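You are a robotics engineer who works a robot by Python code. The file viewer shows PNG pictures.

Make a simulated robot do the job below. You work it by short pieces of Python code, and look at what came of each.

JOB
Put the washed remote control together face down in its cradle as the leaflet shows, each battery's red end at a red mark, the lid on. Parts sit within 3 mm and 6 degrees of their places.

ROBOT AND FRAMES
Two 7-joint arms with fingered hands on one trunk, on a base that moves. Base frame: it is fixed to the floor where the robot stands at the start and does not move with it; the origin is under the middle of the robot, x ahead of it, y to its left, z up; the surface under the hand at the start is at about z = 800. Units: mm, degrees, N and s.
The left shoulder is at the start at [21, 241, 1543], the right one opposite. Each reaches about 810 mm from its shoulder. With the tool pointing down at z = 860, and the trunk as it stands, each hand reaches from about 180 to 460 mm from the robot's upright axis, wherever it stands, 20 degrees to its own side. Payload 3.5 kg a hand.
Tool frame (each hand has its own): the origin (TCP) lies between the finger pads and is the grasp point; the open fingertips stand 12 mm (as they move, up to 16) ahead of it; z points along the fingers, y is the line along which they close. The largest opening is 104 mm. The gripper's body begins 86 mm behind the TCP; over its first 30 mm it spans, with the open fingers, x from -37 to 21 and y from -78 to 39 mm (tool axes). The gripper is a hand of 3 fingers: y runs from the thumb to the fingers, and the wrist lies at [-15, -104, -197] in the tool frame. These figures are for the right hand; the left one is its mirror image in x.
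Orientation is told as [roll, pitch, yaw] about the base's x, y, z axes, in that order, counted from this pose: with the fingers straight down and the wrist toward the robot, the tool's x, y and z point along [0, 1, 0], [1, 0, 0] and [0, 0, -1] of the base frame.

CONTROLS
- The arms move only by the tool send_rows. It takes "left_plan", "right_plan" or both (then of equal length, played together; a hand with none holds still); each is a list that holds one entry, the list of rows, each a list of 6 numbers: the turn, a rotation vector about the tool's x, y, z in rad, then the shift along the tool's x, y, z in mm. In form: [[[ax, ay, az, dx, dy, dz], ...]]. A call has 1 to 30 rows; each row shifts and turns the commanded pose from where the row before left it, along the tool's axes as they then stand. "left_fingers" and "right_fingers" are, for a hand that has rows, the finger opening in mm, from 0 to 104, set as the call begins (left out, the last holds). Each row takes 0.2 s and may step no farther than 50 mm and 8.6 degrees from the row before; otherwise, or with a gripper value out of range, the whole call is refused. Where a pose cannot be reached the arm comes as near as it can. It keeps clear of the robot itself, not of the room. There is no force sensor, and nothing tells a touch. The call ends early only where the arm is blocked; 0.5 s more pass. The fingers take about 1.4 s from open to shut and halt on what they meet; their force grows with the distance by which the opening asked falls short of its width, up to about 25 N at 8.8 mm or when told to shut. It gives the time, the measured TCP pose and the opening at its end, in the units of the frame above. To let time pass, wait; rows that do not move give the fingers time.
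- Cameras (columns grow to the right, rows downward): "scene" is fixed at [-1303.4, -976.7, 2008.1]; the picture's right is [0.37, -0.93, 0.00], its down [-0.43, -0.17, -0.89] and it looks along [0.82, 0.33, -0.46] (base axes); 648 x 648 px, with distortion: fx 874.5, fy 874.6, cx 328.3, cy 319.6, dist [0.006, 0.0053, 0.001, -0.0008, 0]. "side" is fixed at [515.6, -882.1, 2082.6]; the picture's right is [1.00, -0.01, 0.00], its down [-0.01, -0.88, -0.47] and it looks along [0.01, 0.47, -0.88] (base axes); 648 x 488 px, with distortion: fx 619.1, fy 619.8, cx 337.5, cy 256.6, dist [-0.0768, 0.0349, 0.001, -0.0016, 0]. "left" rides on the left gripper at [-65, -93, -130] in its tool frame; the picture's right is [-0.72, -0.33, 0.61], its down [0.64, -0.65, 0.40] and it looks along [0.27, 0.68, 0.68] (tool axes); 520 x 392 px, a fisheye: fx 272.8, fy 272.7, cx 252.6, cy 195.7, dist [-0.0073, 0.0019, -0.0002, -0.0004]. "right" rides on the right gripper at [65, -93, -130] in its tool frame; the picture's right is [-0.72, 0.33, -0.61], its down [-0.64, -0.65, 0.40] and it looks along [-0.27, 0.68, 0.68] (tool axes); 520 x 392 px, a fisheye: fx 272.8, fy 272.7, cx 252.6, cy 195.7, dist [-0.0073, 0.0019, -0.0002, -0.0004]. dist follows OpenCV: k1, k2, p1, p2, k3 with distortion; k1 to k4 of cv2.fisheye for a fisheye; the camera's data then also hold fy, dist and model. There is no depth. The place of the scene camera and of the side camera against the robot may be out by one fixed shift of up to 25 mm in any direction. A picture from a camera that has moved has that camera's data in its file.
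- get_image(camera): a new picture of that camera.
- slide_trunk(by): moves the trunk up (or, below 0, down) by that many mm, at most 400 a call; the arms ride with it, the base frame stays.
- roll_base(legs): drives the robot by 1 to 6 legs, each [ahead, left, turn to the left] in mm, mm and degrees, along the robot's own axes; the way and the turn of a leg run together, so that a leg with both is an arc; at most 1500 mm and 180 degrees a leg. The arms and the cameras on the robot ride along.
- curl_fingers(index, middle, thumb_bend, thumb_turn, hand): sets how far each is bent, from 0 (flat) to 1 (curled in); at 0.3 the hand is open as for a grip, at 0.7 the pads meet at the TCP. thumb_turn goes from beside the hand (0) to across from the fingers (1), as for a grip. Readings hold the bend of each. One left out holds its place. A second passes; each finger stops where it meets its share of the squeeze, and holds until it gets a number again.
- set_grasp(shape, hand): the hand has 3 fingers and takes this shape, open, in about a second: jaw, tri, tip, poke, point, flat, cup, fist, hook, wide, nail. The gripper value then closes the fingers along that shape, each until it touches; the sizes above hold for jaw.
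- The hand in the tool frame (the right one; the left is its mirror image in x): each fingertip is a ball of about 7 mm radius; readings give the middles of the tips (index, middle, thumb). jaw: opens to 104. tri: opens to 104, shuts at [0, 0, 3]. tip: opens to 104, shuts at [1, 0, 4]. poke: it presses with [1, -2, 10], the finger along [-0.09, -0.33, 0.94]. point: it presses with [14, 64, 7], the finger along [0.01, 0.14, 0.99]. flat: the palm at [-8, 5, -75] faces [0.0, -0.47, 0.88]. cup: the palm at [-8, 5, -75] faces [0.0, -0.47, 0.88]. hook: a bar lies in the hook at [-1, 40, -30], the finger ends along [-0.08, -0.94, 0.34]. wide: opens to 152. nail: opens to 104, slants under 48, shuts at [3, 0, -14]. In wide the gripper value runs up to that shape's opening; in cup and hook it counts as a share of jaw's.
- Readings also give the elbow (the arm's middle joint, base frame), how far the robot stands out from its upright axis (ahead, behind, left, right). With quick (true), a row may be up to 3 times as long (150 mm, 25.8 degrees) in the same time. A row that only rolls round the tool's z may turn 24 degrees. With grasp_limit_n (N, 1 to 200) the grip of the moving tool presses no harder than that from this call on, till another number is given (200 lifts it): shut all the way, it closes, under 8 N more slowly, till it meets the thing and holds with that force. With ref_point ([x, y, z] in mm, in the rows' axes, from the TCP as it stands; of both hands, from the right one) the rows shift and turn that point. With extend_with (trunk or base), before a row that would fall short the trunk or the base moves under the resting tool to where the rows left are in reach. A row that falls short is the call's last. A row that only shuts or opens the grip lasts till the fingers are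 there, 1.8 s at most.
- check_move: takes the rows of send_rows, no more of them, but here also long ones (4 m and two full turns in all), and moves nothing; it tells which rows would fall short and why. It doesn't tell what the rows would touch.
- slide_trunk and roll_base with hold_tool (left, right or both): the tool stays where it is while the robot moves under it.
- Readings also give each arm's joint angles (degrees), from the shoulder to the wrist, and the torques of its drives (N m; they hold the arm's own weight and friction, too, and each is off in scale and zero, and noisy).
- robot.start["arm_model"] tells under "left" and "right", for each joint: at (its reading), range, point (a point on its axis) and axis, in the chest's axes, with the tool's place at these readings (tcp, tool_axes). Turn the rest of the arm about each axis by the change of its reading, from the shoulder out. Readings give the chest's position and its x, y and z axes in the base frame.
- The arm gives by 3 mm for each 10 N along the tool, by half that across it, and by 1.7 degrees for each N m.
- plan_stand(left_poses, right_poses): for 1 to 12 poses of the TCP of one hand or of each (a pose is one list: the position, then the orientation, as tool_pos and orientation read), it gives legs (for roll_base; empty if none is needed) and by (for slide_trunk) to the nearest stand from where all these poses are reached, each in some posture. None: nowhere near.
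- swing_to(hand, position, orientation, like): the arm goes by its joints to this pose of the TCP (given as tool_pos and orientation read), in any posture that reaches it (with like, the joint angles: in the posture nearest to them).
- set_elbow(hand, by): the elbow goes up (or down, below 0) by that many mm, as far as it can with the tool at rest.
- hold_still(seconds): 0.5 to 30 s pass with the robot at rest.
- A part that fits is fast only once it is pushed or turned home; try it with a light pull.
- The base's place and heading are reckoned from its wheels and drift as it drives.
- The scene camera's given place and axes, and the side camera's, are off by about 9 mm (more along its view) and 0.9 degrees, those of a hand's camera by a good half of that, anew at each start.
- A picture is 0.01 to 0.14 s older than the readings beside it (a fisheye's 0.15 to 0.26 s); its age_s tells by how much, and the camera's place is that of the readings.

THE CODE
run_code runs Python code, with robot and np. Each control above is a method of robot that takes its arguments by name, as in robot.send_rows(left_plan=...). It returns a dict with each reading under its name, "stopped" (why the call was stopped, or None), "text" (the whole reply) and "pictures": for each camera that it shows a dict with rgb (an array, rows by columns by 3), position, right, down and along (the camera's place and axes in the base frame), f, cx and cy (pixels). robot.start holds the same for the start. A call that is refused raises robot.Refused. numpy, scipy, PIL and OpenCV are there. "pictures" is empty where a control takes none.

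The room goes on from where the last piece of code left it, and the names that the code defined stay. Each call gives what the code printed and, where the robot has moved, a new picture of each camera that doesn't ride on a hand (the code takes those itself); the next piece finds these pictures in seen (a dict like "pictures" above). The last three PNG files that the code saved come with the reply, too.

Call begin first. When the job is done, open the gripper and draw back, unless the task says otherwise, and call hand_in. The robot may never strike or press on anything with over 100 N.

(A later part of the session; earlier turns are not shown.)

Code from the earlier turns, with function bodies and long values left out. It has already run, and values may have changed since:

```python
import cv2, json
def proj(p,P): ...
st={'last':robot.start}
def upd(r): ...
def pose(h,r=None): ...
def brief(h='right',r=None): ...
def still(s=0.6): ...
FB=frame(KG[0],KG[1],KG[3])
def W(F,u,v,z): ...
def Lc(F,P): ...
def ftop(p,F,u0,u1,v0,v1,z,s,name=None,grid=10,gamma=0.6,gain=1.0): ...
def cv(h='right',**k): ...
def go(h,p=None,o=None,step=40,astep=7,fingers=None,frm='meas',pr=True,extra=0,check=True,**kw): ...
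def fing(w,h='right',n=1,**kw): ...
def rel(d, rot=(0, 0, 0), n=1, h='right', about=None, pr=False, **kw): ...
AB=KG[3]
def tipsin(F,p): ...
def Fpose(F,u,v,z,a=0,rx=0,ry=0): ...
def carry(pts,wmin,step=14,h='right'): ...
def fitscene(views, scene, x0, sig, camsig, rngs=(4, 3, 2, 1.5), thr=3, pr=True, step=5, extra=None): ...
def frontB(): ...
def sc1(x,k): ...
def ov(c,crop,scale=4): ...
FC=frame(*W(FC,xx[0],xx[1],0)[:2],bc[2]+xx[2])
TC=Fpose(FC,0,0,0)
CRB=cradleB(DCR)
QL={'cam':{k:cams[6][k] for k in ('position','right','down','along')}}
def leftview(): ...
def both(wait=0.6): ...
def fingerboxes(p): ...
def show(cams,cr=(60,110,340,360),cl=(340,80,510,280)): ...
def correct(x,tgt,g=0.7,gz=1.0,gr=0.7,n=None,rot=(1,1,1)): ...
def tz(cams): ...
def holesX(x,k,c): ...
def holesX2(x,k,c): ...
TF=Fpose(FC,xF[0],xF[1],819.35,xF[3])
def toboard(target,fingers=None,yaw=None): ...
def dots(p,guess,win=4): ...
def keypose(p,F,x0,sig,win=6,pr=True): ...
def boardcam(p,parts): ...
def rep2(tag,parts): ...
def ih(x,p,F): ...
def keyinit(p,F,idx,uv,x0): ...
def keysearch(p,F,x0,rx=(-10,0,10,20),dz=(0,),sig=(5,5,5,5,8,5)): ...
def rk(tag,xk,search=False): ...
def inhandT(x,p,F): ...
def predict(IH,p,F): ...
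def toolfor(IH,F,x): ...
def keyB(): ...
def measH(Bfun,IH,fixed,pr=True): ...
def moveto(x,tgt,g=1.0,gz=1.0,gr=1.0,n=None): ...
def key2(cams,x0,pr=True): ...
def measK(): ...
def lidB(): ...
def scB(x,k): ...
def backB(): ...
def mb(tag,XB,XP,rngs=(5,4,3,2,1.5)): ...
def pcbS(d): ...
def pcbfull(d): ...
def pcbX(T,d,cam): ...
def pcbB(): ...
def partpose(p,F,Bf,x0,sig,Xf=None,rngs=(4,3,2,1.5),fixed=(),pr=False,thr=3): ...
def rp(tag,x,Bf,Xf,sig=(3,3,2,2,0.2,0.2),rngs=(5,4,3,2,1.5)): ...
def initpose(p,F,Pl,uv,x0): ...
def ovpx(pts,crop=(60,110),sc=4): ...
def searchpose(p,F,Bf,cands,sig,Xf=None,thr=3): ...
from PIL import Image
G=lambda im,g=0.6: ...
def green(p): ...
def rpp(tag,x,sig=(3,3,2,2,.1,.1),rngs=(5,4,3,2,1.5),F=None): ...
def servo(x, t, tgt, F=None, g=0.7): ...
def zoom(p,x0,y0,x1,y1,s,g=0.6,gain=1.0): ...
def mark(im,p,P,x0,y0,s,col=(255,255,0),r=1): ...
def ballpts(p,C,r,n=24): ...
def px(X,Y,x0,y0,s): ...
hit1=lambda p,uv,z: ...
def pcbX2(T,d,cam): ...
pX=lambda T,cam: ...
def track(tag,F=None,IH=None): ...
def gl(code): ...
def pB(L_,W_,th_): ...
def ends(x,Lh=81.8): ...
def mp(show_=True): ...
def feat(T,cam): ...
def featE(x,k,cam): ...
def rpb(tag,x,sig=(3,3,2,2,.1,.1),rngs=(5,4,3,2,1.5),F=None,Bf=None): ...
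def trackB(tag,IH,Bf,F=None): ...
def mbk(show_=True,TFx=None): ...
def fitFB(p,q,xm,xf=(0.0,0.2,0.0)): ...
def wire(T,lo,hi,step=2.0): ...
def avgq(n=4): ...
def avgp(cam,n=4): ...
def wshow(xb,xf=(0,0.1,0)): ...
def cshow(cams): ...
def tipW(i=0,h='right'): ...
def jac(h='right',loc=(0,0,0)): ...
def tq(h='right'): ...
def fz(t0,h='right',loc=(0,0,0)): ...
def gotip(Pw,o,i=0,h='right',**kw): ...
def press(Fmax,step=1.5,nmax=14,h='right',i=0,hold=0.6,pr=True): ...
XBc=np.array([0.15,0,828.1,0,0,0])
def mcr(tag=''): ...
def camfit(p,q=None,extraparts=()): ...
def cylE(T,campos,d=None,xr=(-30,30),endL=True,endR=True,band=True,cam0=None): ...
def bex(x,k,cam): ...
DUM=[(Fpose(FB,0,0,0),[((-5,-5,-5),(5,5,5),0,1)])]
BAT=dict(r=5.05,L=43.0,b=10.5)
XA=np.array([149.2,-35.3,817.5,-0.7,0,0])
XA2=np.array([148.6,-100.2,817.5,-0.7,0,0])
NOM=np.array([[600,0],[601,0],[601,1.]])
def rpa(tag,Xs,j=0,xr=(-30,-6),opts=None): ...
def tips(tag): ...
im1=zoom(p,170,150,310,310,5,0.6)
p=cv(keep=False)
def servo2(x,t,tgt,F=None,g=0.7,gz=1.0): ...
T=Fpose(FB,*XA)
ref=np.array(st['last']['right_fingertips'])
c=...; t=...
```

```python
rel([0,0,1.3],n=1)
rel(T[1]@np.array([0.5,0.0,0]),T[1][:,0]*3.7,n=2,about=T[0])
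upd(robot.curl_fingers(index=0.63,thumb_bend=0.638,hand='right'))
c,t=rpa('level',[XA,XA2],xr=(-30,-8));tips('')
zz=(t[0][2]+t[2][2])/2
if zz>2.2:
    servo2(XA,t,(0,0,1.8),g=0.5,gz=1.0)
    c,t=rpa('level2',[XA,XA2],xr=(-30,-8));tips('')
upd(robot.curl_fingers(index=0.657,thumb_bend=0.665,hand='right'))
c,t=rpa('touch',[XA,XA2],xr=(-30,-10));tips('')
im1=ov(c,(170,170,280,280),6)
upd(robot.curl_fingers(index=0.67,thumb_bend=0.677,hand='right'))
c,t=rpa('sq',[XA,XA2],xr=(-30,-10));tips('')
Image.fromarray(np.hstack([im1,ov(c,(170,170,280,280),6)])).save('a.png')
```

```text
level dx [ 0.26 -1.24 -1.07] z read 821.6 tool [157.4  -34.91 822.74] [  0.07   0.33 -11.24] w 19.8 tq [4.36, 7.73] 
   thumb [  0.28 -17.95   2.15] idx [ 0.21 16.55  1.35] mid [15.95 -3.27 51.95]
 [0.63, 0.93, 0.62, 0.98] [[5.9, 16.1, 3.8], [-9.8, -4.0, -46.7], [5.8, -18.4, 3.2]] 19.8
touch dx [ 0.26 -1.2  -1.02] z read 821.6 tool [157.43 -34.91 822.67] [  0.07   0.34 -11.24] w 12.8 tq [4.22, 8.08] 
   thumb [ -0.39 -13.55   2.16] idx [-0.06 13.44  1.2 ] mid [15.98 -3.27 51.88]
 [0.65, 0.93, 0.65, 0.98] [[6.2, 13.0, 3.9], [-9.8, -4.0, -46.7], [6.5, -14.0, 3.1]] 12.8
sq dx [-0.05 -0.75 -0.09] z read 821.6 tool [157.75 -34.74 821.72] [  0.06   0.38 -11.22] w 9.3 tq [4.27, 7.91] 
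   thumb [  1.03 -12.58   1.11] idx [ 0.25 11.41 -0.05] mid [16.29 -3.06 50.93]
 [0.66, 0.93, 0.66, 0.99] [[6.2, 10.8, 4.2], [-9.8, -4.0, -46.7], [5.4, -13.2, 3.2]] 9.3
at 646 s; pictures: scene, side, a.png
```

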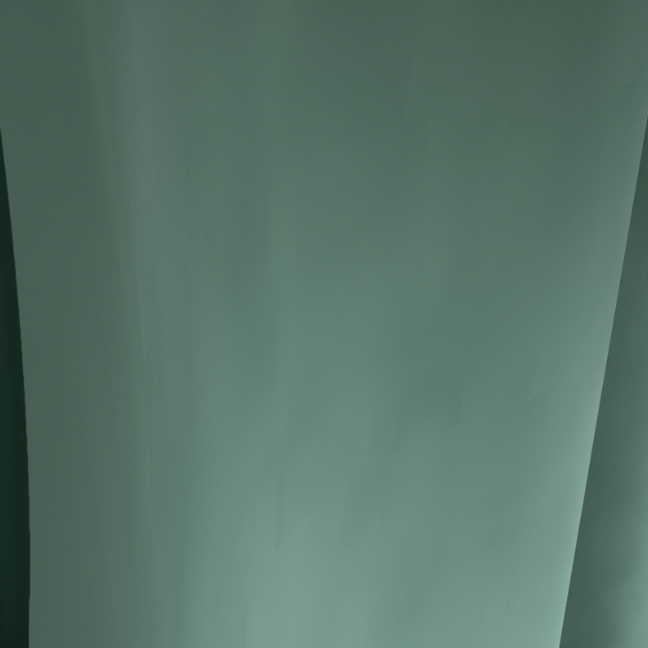

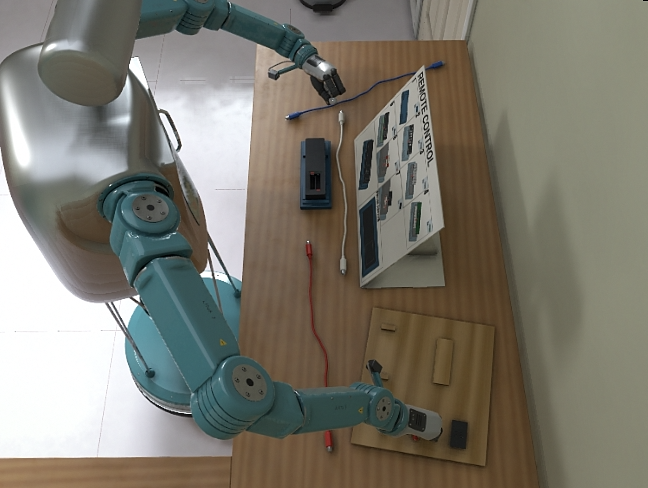

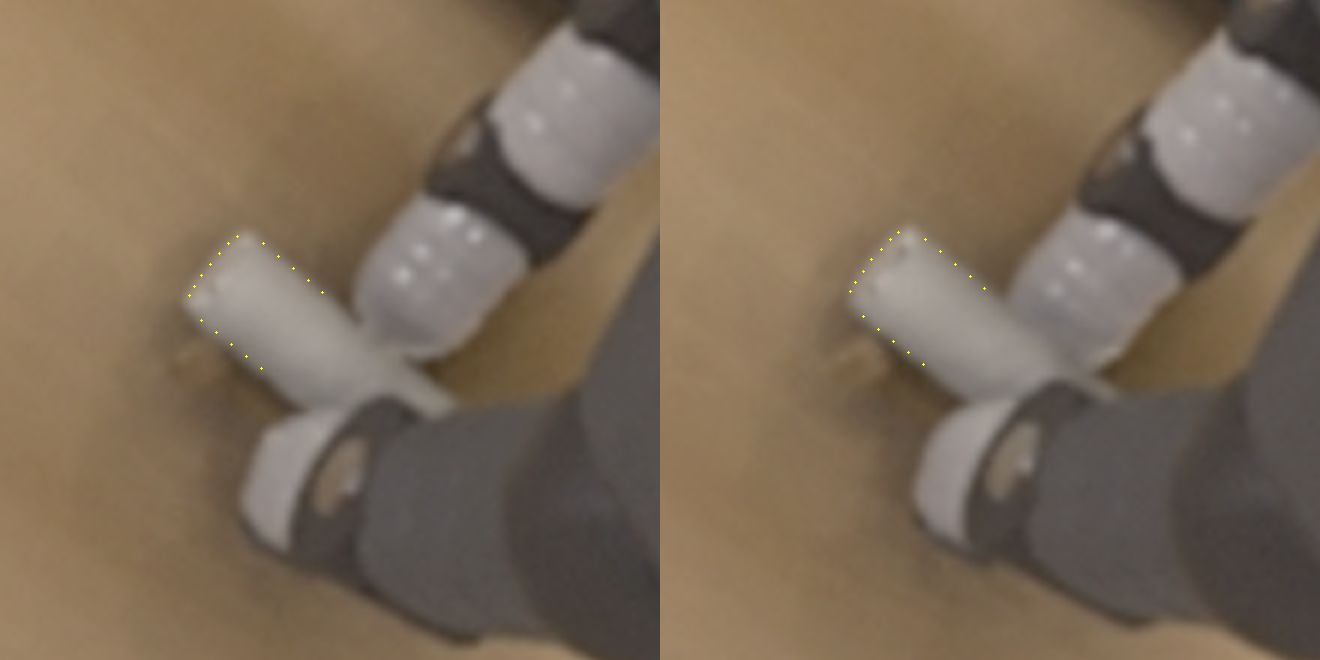

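```python
upd(robot.curl_fingers(index=0.678,thumb_bend=0.685,hand='right'));still(0.8);tips('sq2')
p1=avgp(cv(keep=False),2)
rel([0,0,5],n=4)
p2=avgp(cv(keep=False),2);tips('lift')
Image.fromarray(np.hstack([zoom(p1,170,170,280,280,6),zoom(p2,170,170,280,280,6)])).save('a.png');brief()
```

```text
sq2 [0.66, 0.93, 0.65, 0.98] [[7.7, 10.8, 4.4], [-9.8, -4.0, -46.7], [7.1, -10.8, 1.9]] 7.0
lift [0.66, 0.93, 0.65, 0.98] [[7.7, 10.8, 4.4], [-9.8, -4.0, -46.7], [7.1, -10.8, 1.9]] 7.0
right t 650.5 pos [665.3, -593.9, 825.6] ori [0.2, 0.4, -11.3] w 7.0 stopped None
at 651 s; pictures: scene, side, a.png
```

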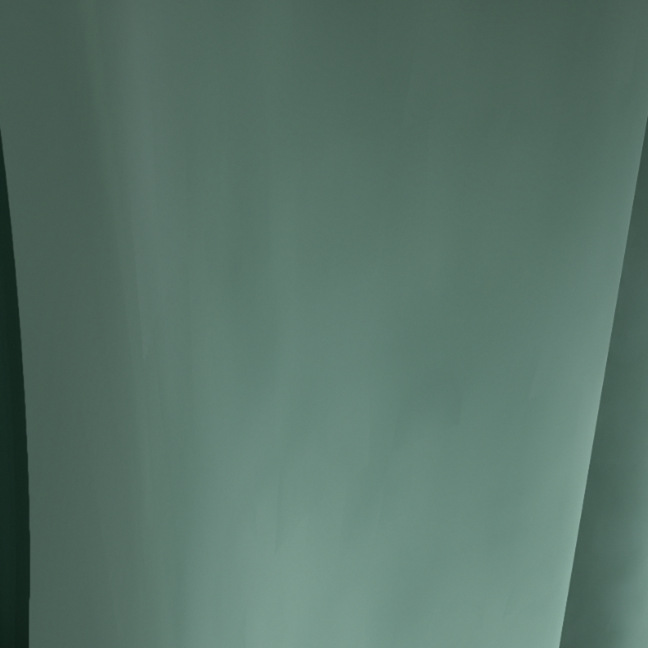

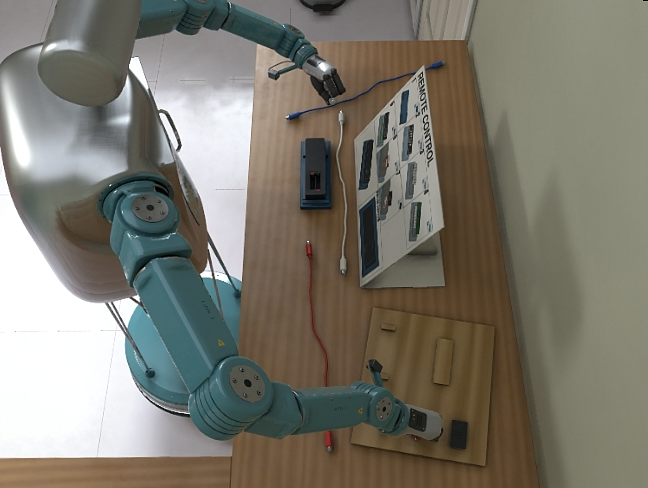

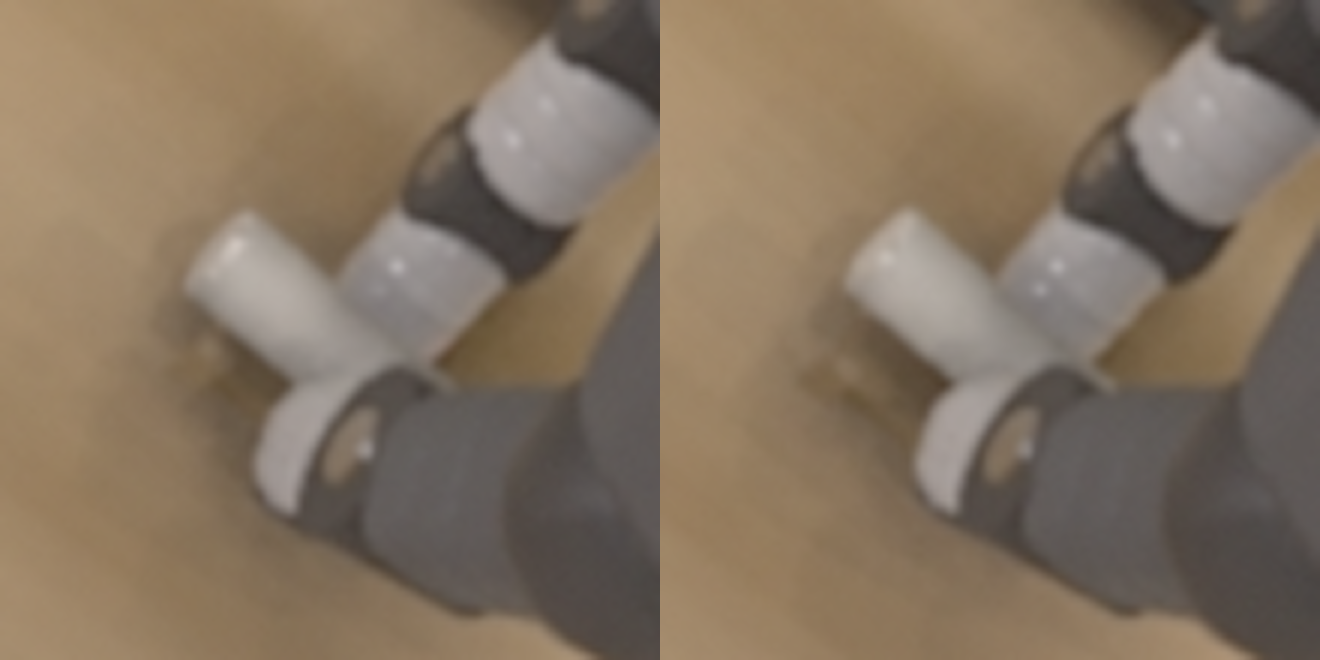

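```python
def shift(pa,pb,box=(198,203,222,228)):
    x0,y0,x1,y1=box
    a=np.asarray(pa['rgb'],np.float32)[...,2];b=np.asarray(pb['rgb'],np.float32)[...,2]
    s=4;A=cv2.resize(a[y0:y1,x0:x1],None,fx=s,fy=s,interpolation=cv2.INTER_CUBIC);B_=cv2.resize(b[y0-5:y1+5,x0-5:x1+5],None,fx=s,fy=s,interpolation=cv2.INTER_CUBIC)
    m=cv2.matchTemplate(B_,A,cv2.TM_CCOEFF_NORMED);j,i=np.unravel_index(m.argmax(),m.shape);return (i/s-5,j/s-5,round(float(m.max()),2))
still(2.0);p3=cv(keep=False);print(shift(p2,p3));tips('')
rel([0,0,30],n=6)
p3=cv(keep=False);print(shift(p2,p3))
assert abs(shift(p2,p3)[0])+abs(shift(p2,p3)[1])<1.1
carry([([590,-500,862],[0,0,-8]),([520,-410,862],[0,0,-4])],5,step=16)
p3=cv(keep=False);print(shift(p2,p3),st['last']['right_joint angles'])
carry([([495,-250,865],[0,0,-2]),([475,-120,872],[0,0,0])],5,step=16)
p4=cv(keep=False);print(shift(p2,p4),st['last']['right_joint angles']);tips('')
Image.fromarray(np.hstack([zoom(p3,170,170,280,280,6),zoom(p4,170,170,280,280,6)])).save('a.png')
```

```text
(np.float64(0.0), np.float64(0.0), 1.0)
 [0.66, 0.93, 0.65, 0.98] [[7.7, 10.8, 4.4], [-9.8, -4.0, -46.7], [7.1, -10.8, 1.9]] 7.0
(np.float64(-0.5), np.float64(0.0), 0.98)
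right t 657.5 pos [591.5, -500.7, 862.8] ori [-0.2, 0.0, -8.1] w 7.0 stopped None
right t 659.6 pos [518.5, -409.0, 859.9] ori [-0.2, -0.1, -3.9] w 7.0 stopped None
(np.float64(-1.0), np.float64(0.0), 0.95) [65.1, 89.1, -107.2, 134.2, 8.9, -60.6, 104.5]
right t 662.7 pos [495.9, -249.5, 866.7] ori [0.1, -0.1, -2.1] w 7.0 stopped None
right t 664.9 pos [475.5, -121.2, 872.4] ori [-0.1, 0.0, -0.1] w 7.0 stopped None
(np.float64(-0.5), np.float64(-1.0), 0.86) [70.0, 29.3, -101.5, 123.0, 25.6, -101.5, 118.3]
 [0.66, 0.93, 0.65, 0.98] [[7.7, 10.8, 4.4], [-9.8, -4.0, -46.7], [7.1, -10.8, 1.9]] 7.0
at 666 s; pictures: scene, side, a.png
```

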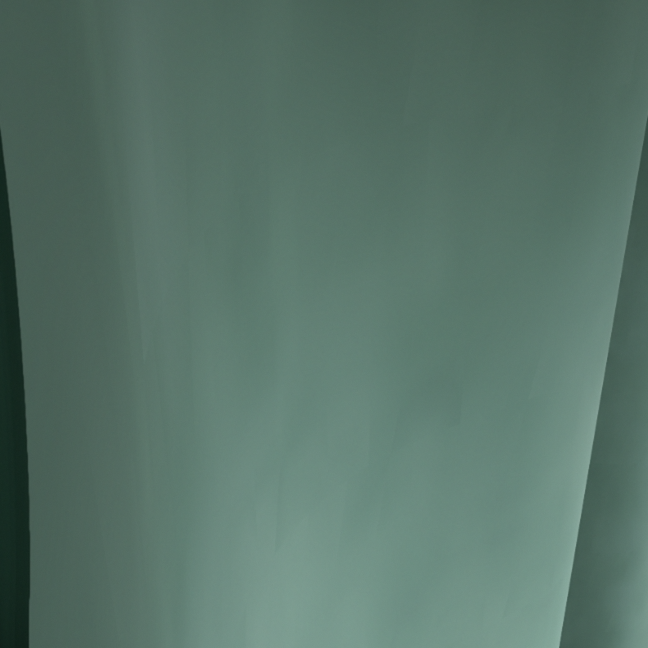

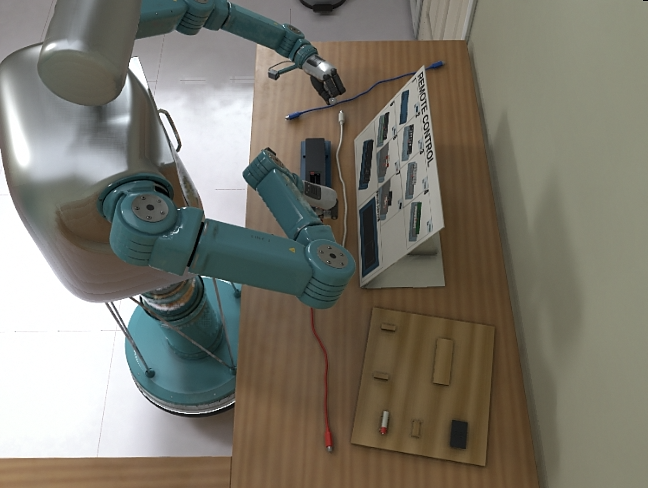

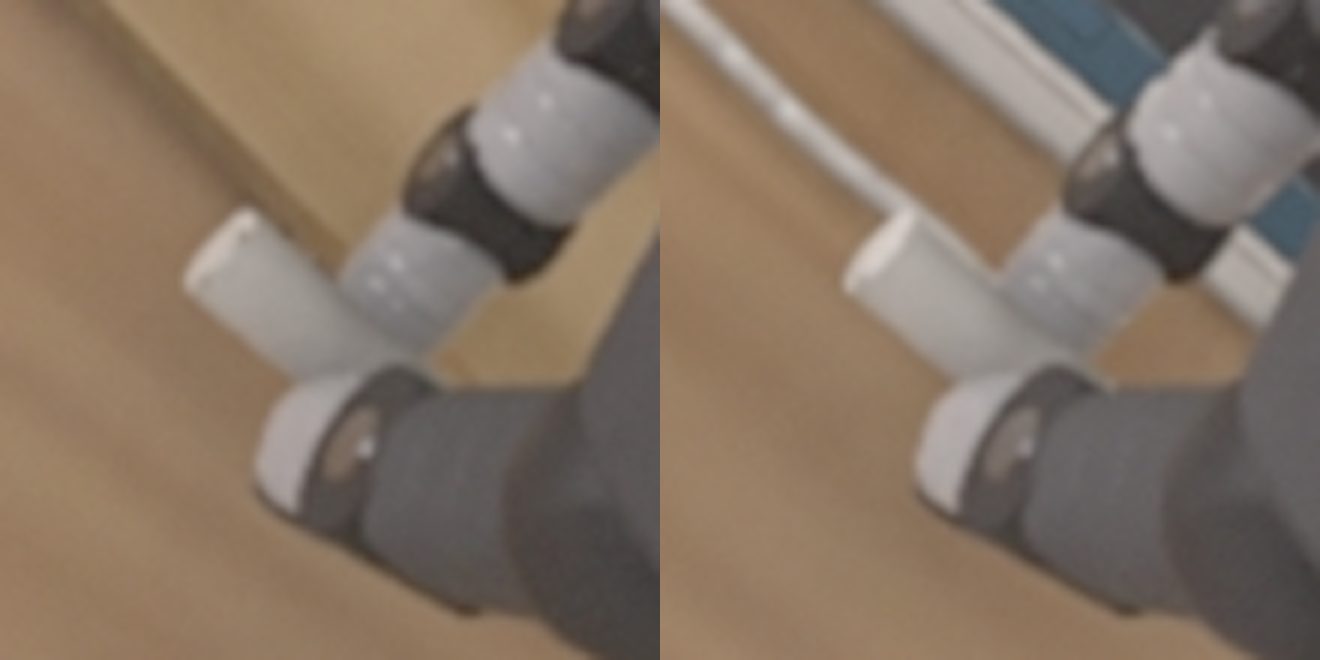

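```python
pl,Rl=pose('left');print(pl)
go('left',pl+[0,-85,8],None,step=15)
q=cv('left',keep=False);QL['cam']={k:q[k] for k in ('position','right','down','along')}
print(Lc(FC,q['position']))
carry([(W(FC,52.5,6.6,870),[0,0,0])],5,step=14)
p,q=both()
parts=lambda x,k:[(TC,CRB),(Fpose(FC,*XBc),backB()),(TF,[(frontB()[0][0],frontB()[0][1],0.3,0)]),fingerboxes(p)]
_,cams=fitscene([p,q],parts,np.zeros(0),np.zeros(0),[(0.08,0.9),(0.6,2.5)],rngs=(7,5,4,3,2,1.5),pr=True)
QL['cam']={k:cams[1][k] for k in ('position','right','down','along')}
print(cams[0]['dx'],cams[1]['dx'],tipsin(FC,cams[0]))
Image.fromarray(ov(cams[0],(20,60,330,330),3)).save('a.png');Image.fromarray(ov(cams[1],(280,40,520,392),3)).save('b.png')
```

```text
[529.2 204.7 880.9]
left t 667.2 pos [527.7, 119.1, 887.9] ori [0.1, -48.2, -48.4] w 0.2 stopped None
[-151.37  -88.21  901.12]
right t 670.0 pos [466.6, -3.7, 868.9] ori [-0.1, 0.0, -0.1] w 7.0 stopped None
fit [] sd [] n 224 med 0.12
[-0.03 -0.03 -0.03  0.28  1.15  1.23] [-0.02  0.33 -0.57 -1.32  0.72  2.13] [[ 43.6   16.58 864.82]
 [ 61.1    1.71 915.9 ]
 [ 44.13  -5.02 867.31]]
at 671 s; pictures: scene, side, a.png, b.png
```

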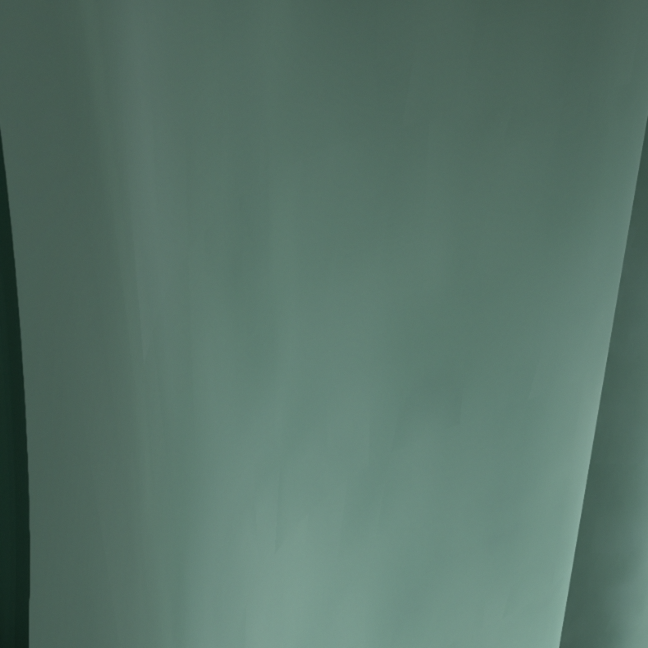

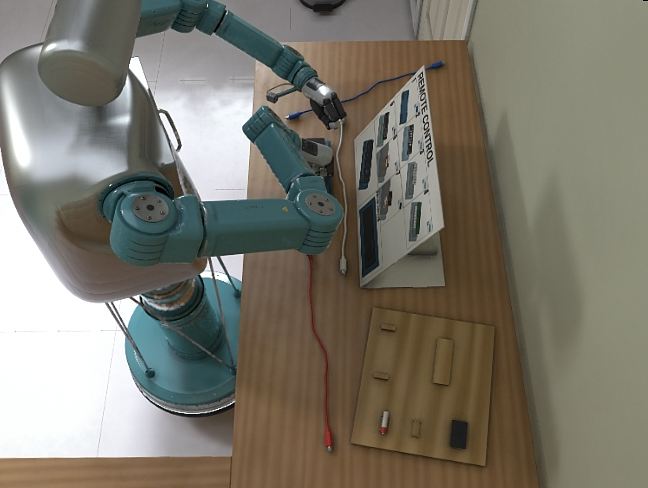

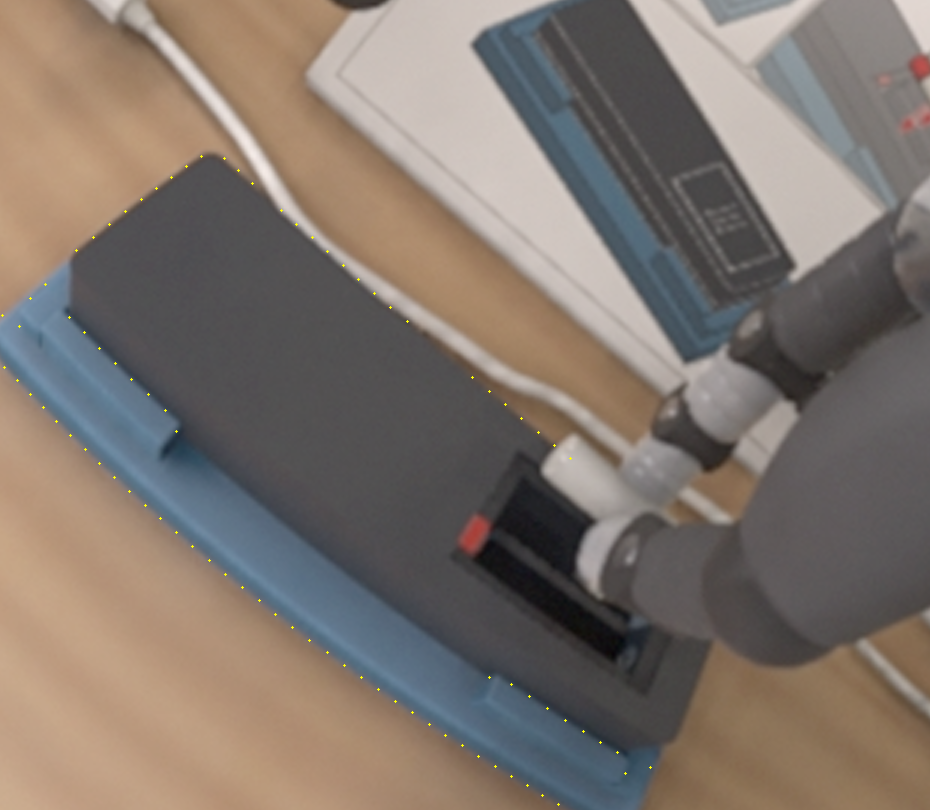

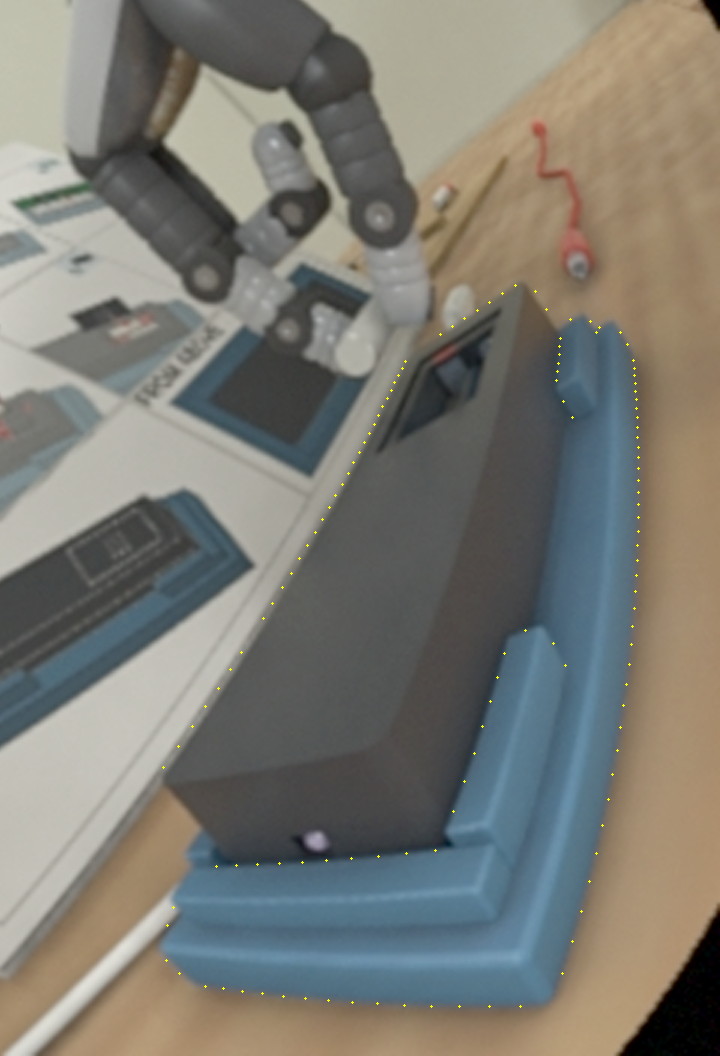

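```python
def bayE(cam,k):
    # edges of the lid recess and the bay, as seen on the top
    Pl=[];Dl=[]
    def seg(a,b,n):
        a=np.array(a,float);b=np.array(b,float)
        for s in (np.arange(n)+.5)/n: Pl.append(W(FC,*(a+(b-a)*s)));Dl.append((W(FC,*b)-W(FC,*a))/np.linalg.norm(b-a))
    return Pl,Dl
def circE(T,x_,r,a0,a1,n):
    a=np.linspace(a0,a1,n);Pl=np.c_[0*a+x_,r*np.cos(a),r*np.sin(a)];Dl=np.c_[0*a,-np.sin(a),np.cos(a)]
    return T[0]+Pl@T[1].T,Dl@T[1].T
def batE(x,k,cam,sgn=1):
    T=Fpose(FC,*x)
    if k==0:
        P_,D_=cylE(T,cam['position'],xr=(-30,-9),endR=False,band=False,cam0=np.array([-60,0,0]))
        return P_,D_
    P1,D1=cylE(T,cam['position'],xr=(-30,BXR),endL=False,endR=False,band=False)
    c=T[1].T@(cam['position']-T[0]);a0=np.arctan2(c[2],c[1])+np.pi
    P2,D2=circE(T,-BAT['L']/2,BAT['r'],a0-1.4,a0+1.4,12)
    return np.vstack([P1,P2]),np.vstack([D1,D2])
BXR=-8
def mbat(x0,sig=(2,2,2,4,0,4),rngs=(3,2,1.5),n=3,pr=True,show_=True):
    p,q=both();cams=camfit2(p,q)
    pa=avgp(cams[0],n);pa['mask']=NOM;qa=avgq(n);qa['mask']=NOM
    x,cc=fitscene([pa,qa],lambda x,k:DUM,np.array(x0,float),sig,[(0,0),(0,0)],rngs=rngs,extra=batE,pr=pr)
    print('ends',ends(x,21.5).ravel(),'tips',tipsin(FC,cams[0])[[0,2]].ravel(),'w',st['last']['right_width'])
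    if show_:
        ims=[]
        for c_ in cc:
            uv=proj(c_,W(FC,x[0]-10,x[1],x[2]-3)[None])[0].astype(int);box=(uv[0]-30,uv[1]-30,uv[0]+30,uv[1]+34)
            im=zoom(c_,*box,11,0.6,1.1);mark(im,c_,c_['pts'][c_['ok']],box[0],box[1],11,(255,0,0));ims.append(im)
        Image.fromarray(np.hstack(ims)).save('a.png')
    return x,cams
def camfit2(p,q):
    parts=lambda x,k:[(TC,CRB),(Fpose(FC,*XBc),backB()),(TF,[(frontB()[0][0],frontB()[0][1],0.3,0)]),fingerboxes(p),(Fpose(FC,45,6,855),[((-30,-25,-11),(30,25,30),0,0)])]
    _,cams=fitscene([p,q],parts,np.zeros(0),np.zeros(0),[(0.08,0.9),(0.2,0.8)],rngs=(4,3,2,1.5),pr=False)
    QL['cam']={k:cams[1][k] for k in ('position','right','down','along')}
    return cams
xb,cams=mbat([44.5,6,866.5,0,0,0],rngs=(5,4,3,2,1.5))
```

```text
fit [ 43.28   5.38 865.78  -2.22   0.     0.46] sd [0.15 0.45 0.44 1.4  0.   1.39] n 40 med 0.17
ends [ 21.79   6.21 865.95  64.76   4.55 865.6 ] tips [ 43.64  16.75 864.76  44.18  -4.85 867.25] w 7.0
at 671 s; pictures: scene, side, a.png
```

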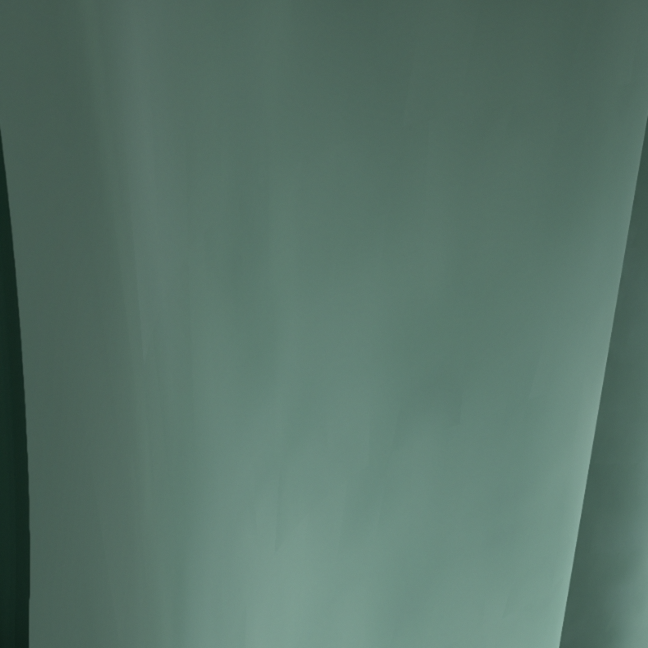

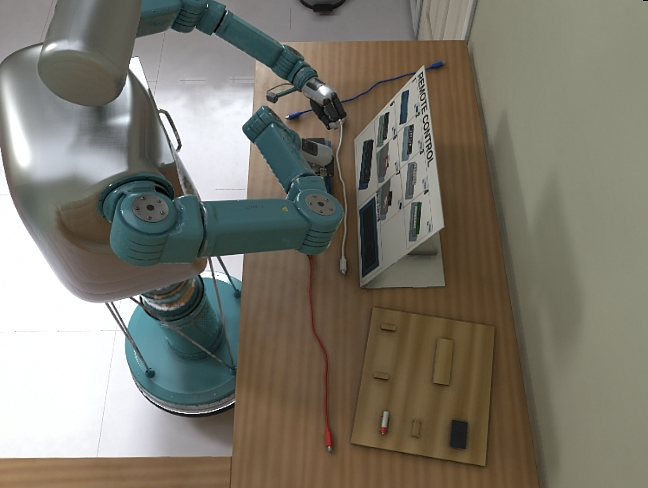

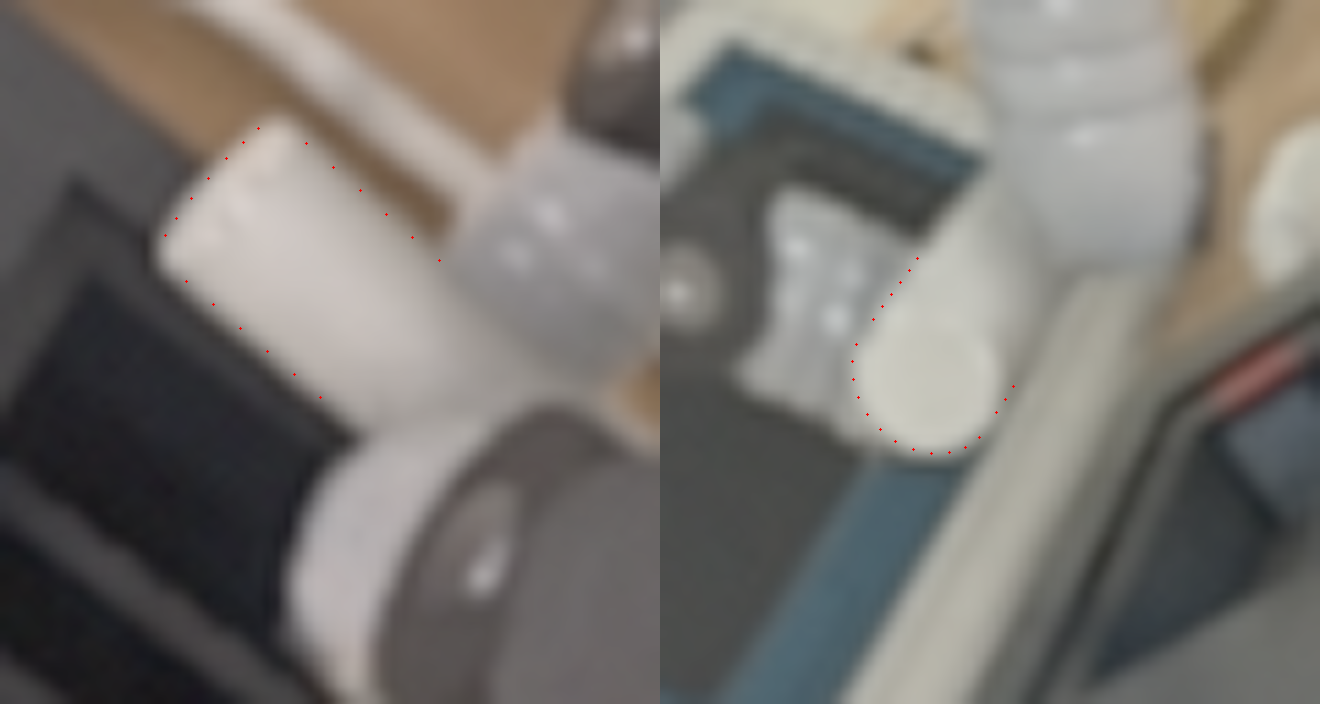

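```python
xb=np.array([43.3,5.95,866.0,-0.8,0,0]);IHA=inhandT(xb,cams[0],FC)
moveto(xb,[45.0,6.6,856.5,0,8,0],n=4)
def mbat2(IH,show_=True):
    p,q=both();cams=camfit2(p,q)
    x0=predict(IH,cams[0],FC)
    pa=avgp(cams[0],3);pa['mask']=NOM;qa=avgq(3);qa['mask']=NOM
    x,cc=fitscene([pa,qa],lambda x,k:DUM,x0,(1,1,1,.3,0,.3),[(0,0),(0,0)],rngs=(2,1.5),extra=batE,pr=False)
    print('rigid',x0,'fit',x,'\n ends',ends(x,21.5).ravel(),'tips',tipsin(FC,cams[0])[[0,2]].ravel(),st['last']['right_fingertips'][0],st['last']['right_fingertips'][2],st['last']['right_joint angles'][5])
    if show_:
        ims=[]
        for c_ in cc:
            uv=proj(c_,W(FC,35,0,846)[None])[0].astype(int);box=(uv[0]-36,uv[1]-36,uv[0]+36,uv[1]+36)
            im=zoom(c_,*box,9,0.55,1.2);mark(im,c_,c_['pts'][c_['ok']],box[0],box[1],9,(255,0,0));ims.append(im)
        Image.fromarray(np.hstack(ims)).save('a.png')
        ftop(pa,FC,10,80,-22,25,842.1,13,'b.png',gamma=0.5,gain=1.6,grid=5)
    return x,cams
xb,cams=mbat2(IHA)
```

```text
rigid [ 44.61   6.6  855.76   0.17   7.79  -0.17] fit [ 44.61   6.   855.86   0.2    7.79  -0.1 ] 
 ends [ 23.11   5.92 855.82  66.11   6.07 855.89] tips [ 44.77  17.48 855.99  45.67  -4.25 855.54] [7.7, 10.8, 4.4] [7.1, -10.8, 1.9] -104.1
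at 673 s; pictures: scene, side, a.png, b.png
```

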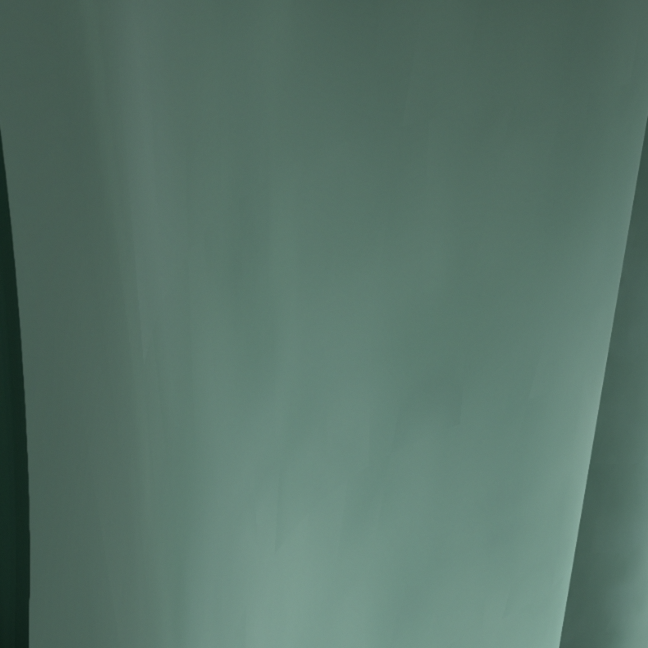

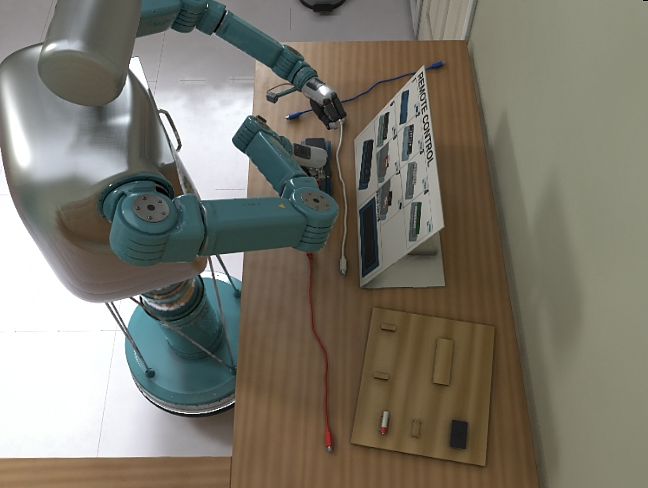

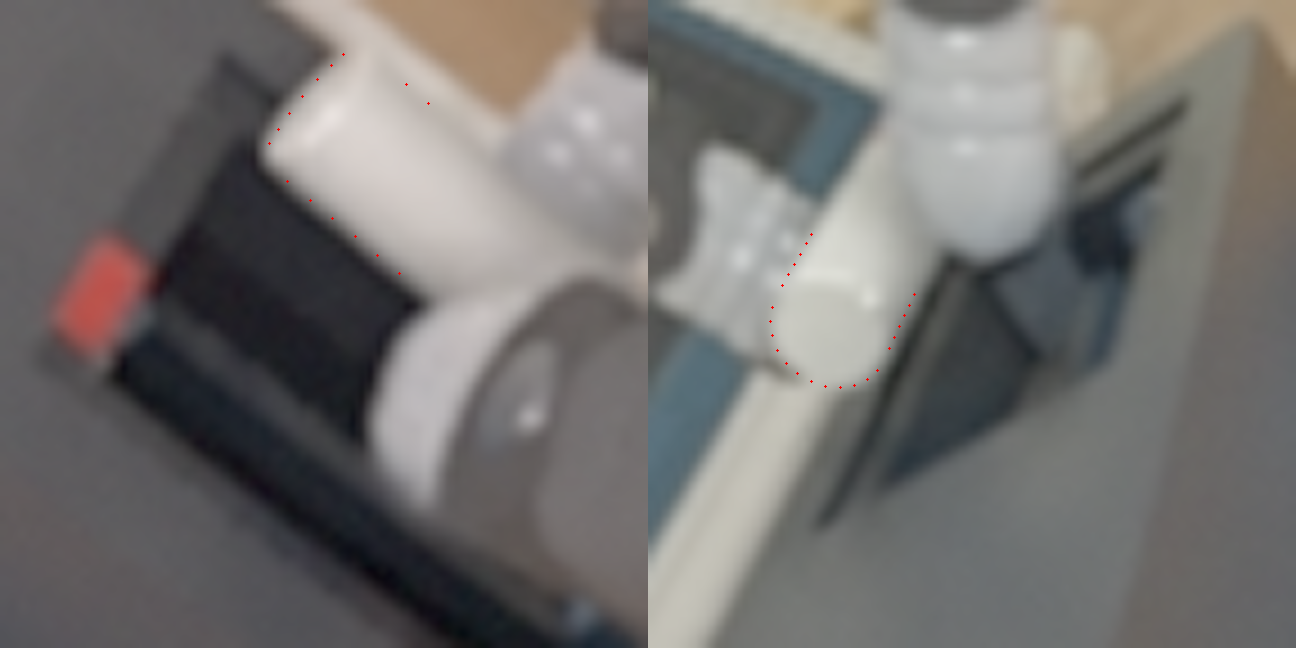

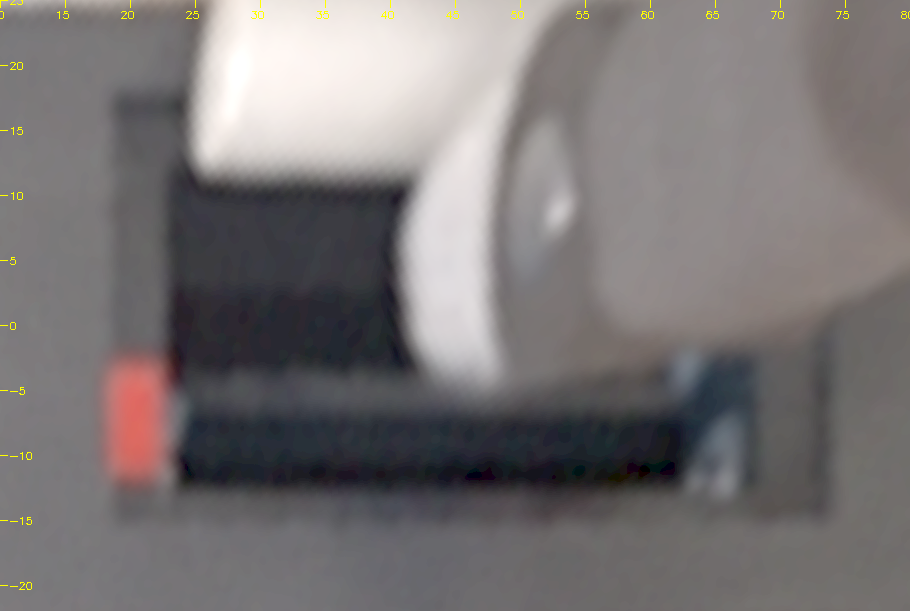

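```python
rel(FC[1]*0.6+FC[2]*0.2+np.array([0,0,-2.6]),n=2)
xb,cams=mbat2(IHA)
```

```text
rigid [ 45.39   6.96 853.35   0.2    7.84  -0.16] fit [ 45.35   6.29 853.43   0.21   7.84  -0.08] 
 ends [ 23.85   6.21 853.4   66.85   6.37 853.46] tips [ 45.54  17.84 853.6   46.45  -3.89 853.12] [7.7, 10.8, 4.4] [7.1, -10.8, 1.9] -103.8
at 674 s; pictures: scene, side, a.png, b.png
```

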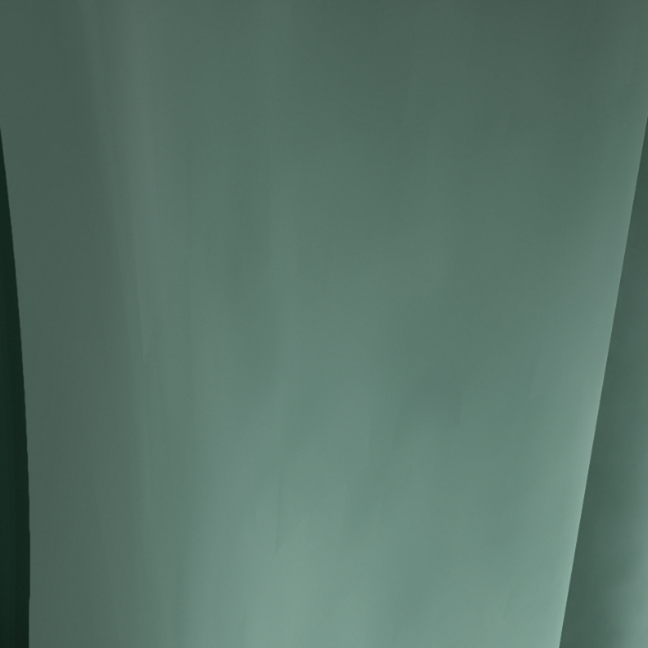

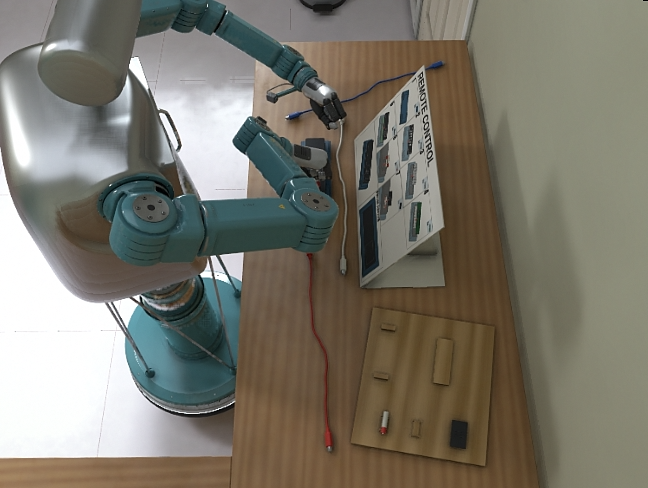

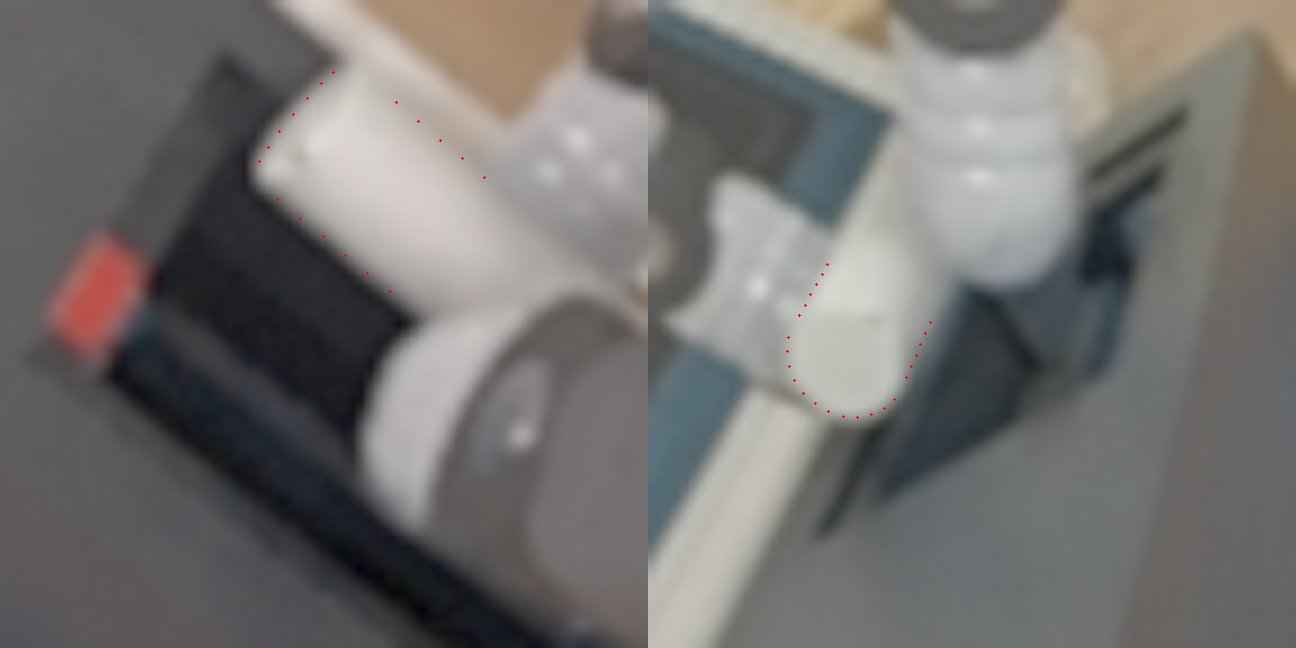

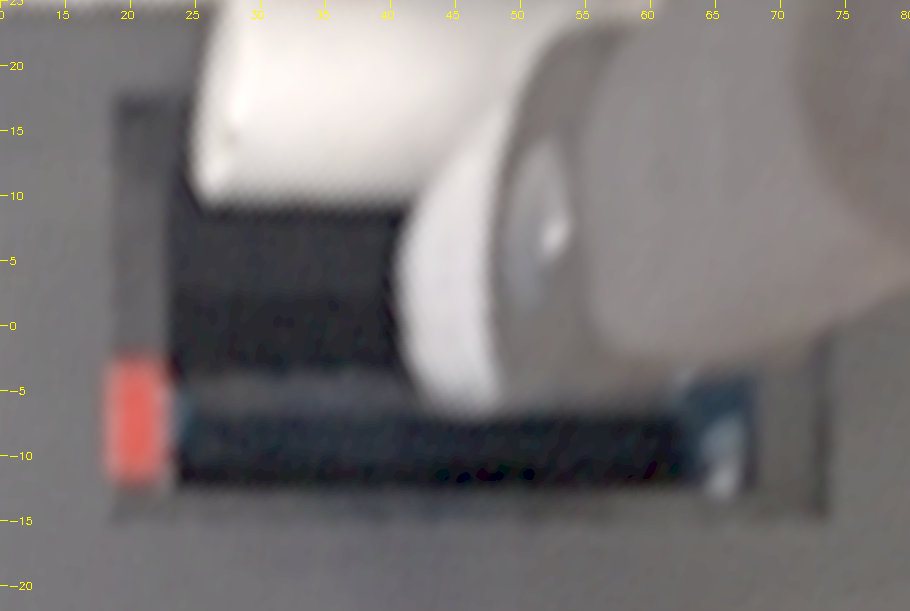

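```python
upd(robot.curl_fingers(index=0.63,thumb_bend=0.635,hand='right'))
p,q=both();cams=camfit2(p,q)
ims=[]
for c_ in cams:
    uv=proj(c_,W(FC,42,0,846)[None])[0].astype(int);box=(uv[0]-45,uv[1]-45,uv[0]+45,uv[1]+45)
    ims.append(zoom(c_,*box,7,0.55,1.2))
Image.fromarray(np.hstack(ims)).save('a.png')
```

```text
at 676 s; pictures: scene, side, a.png
```

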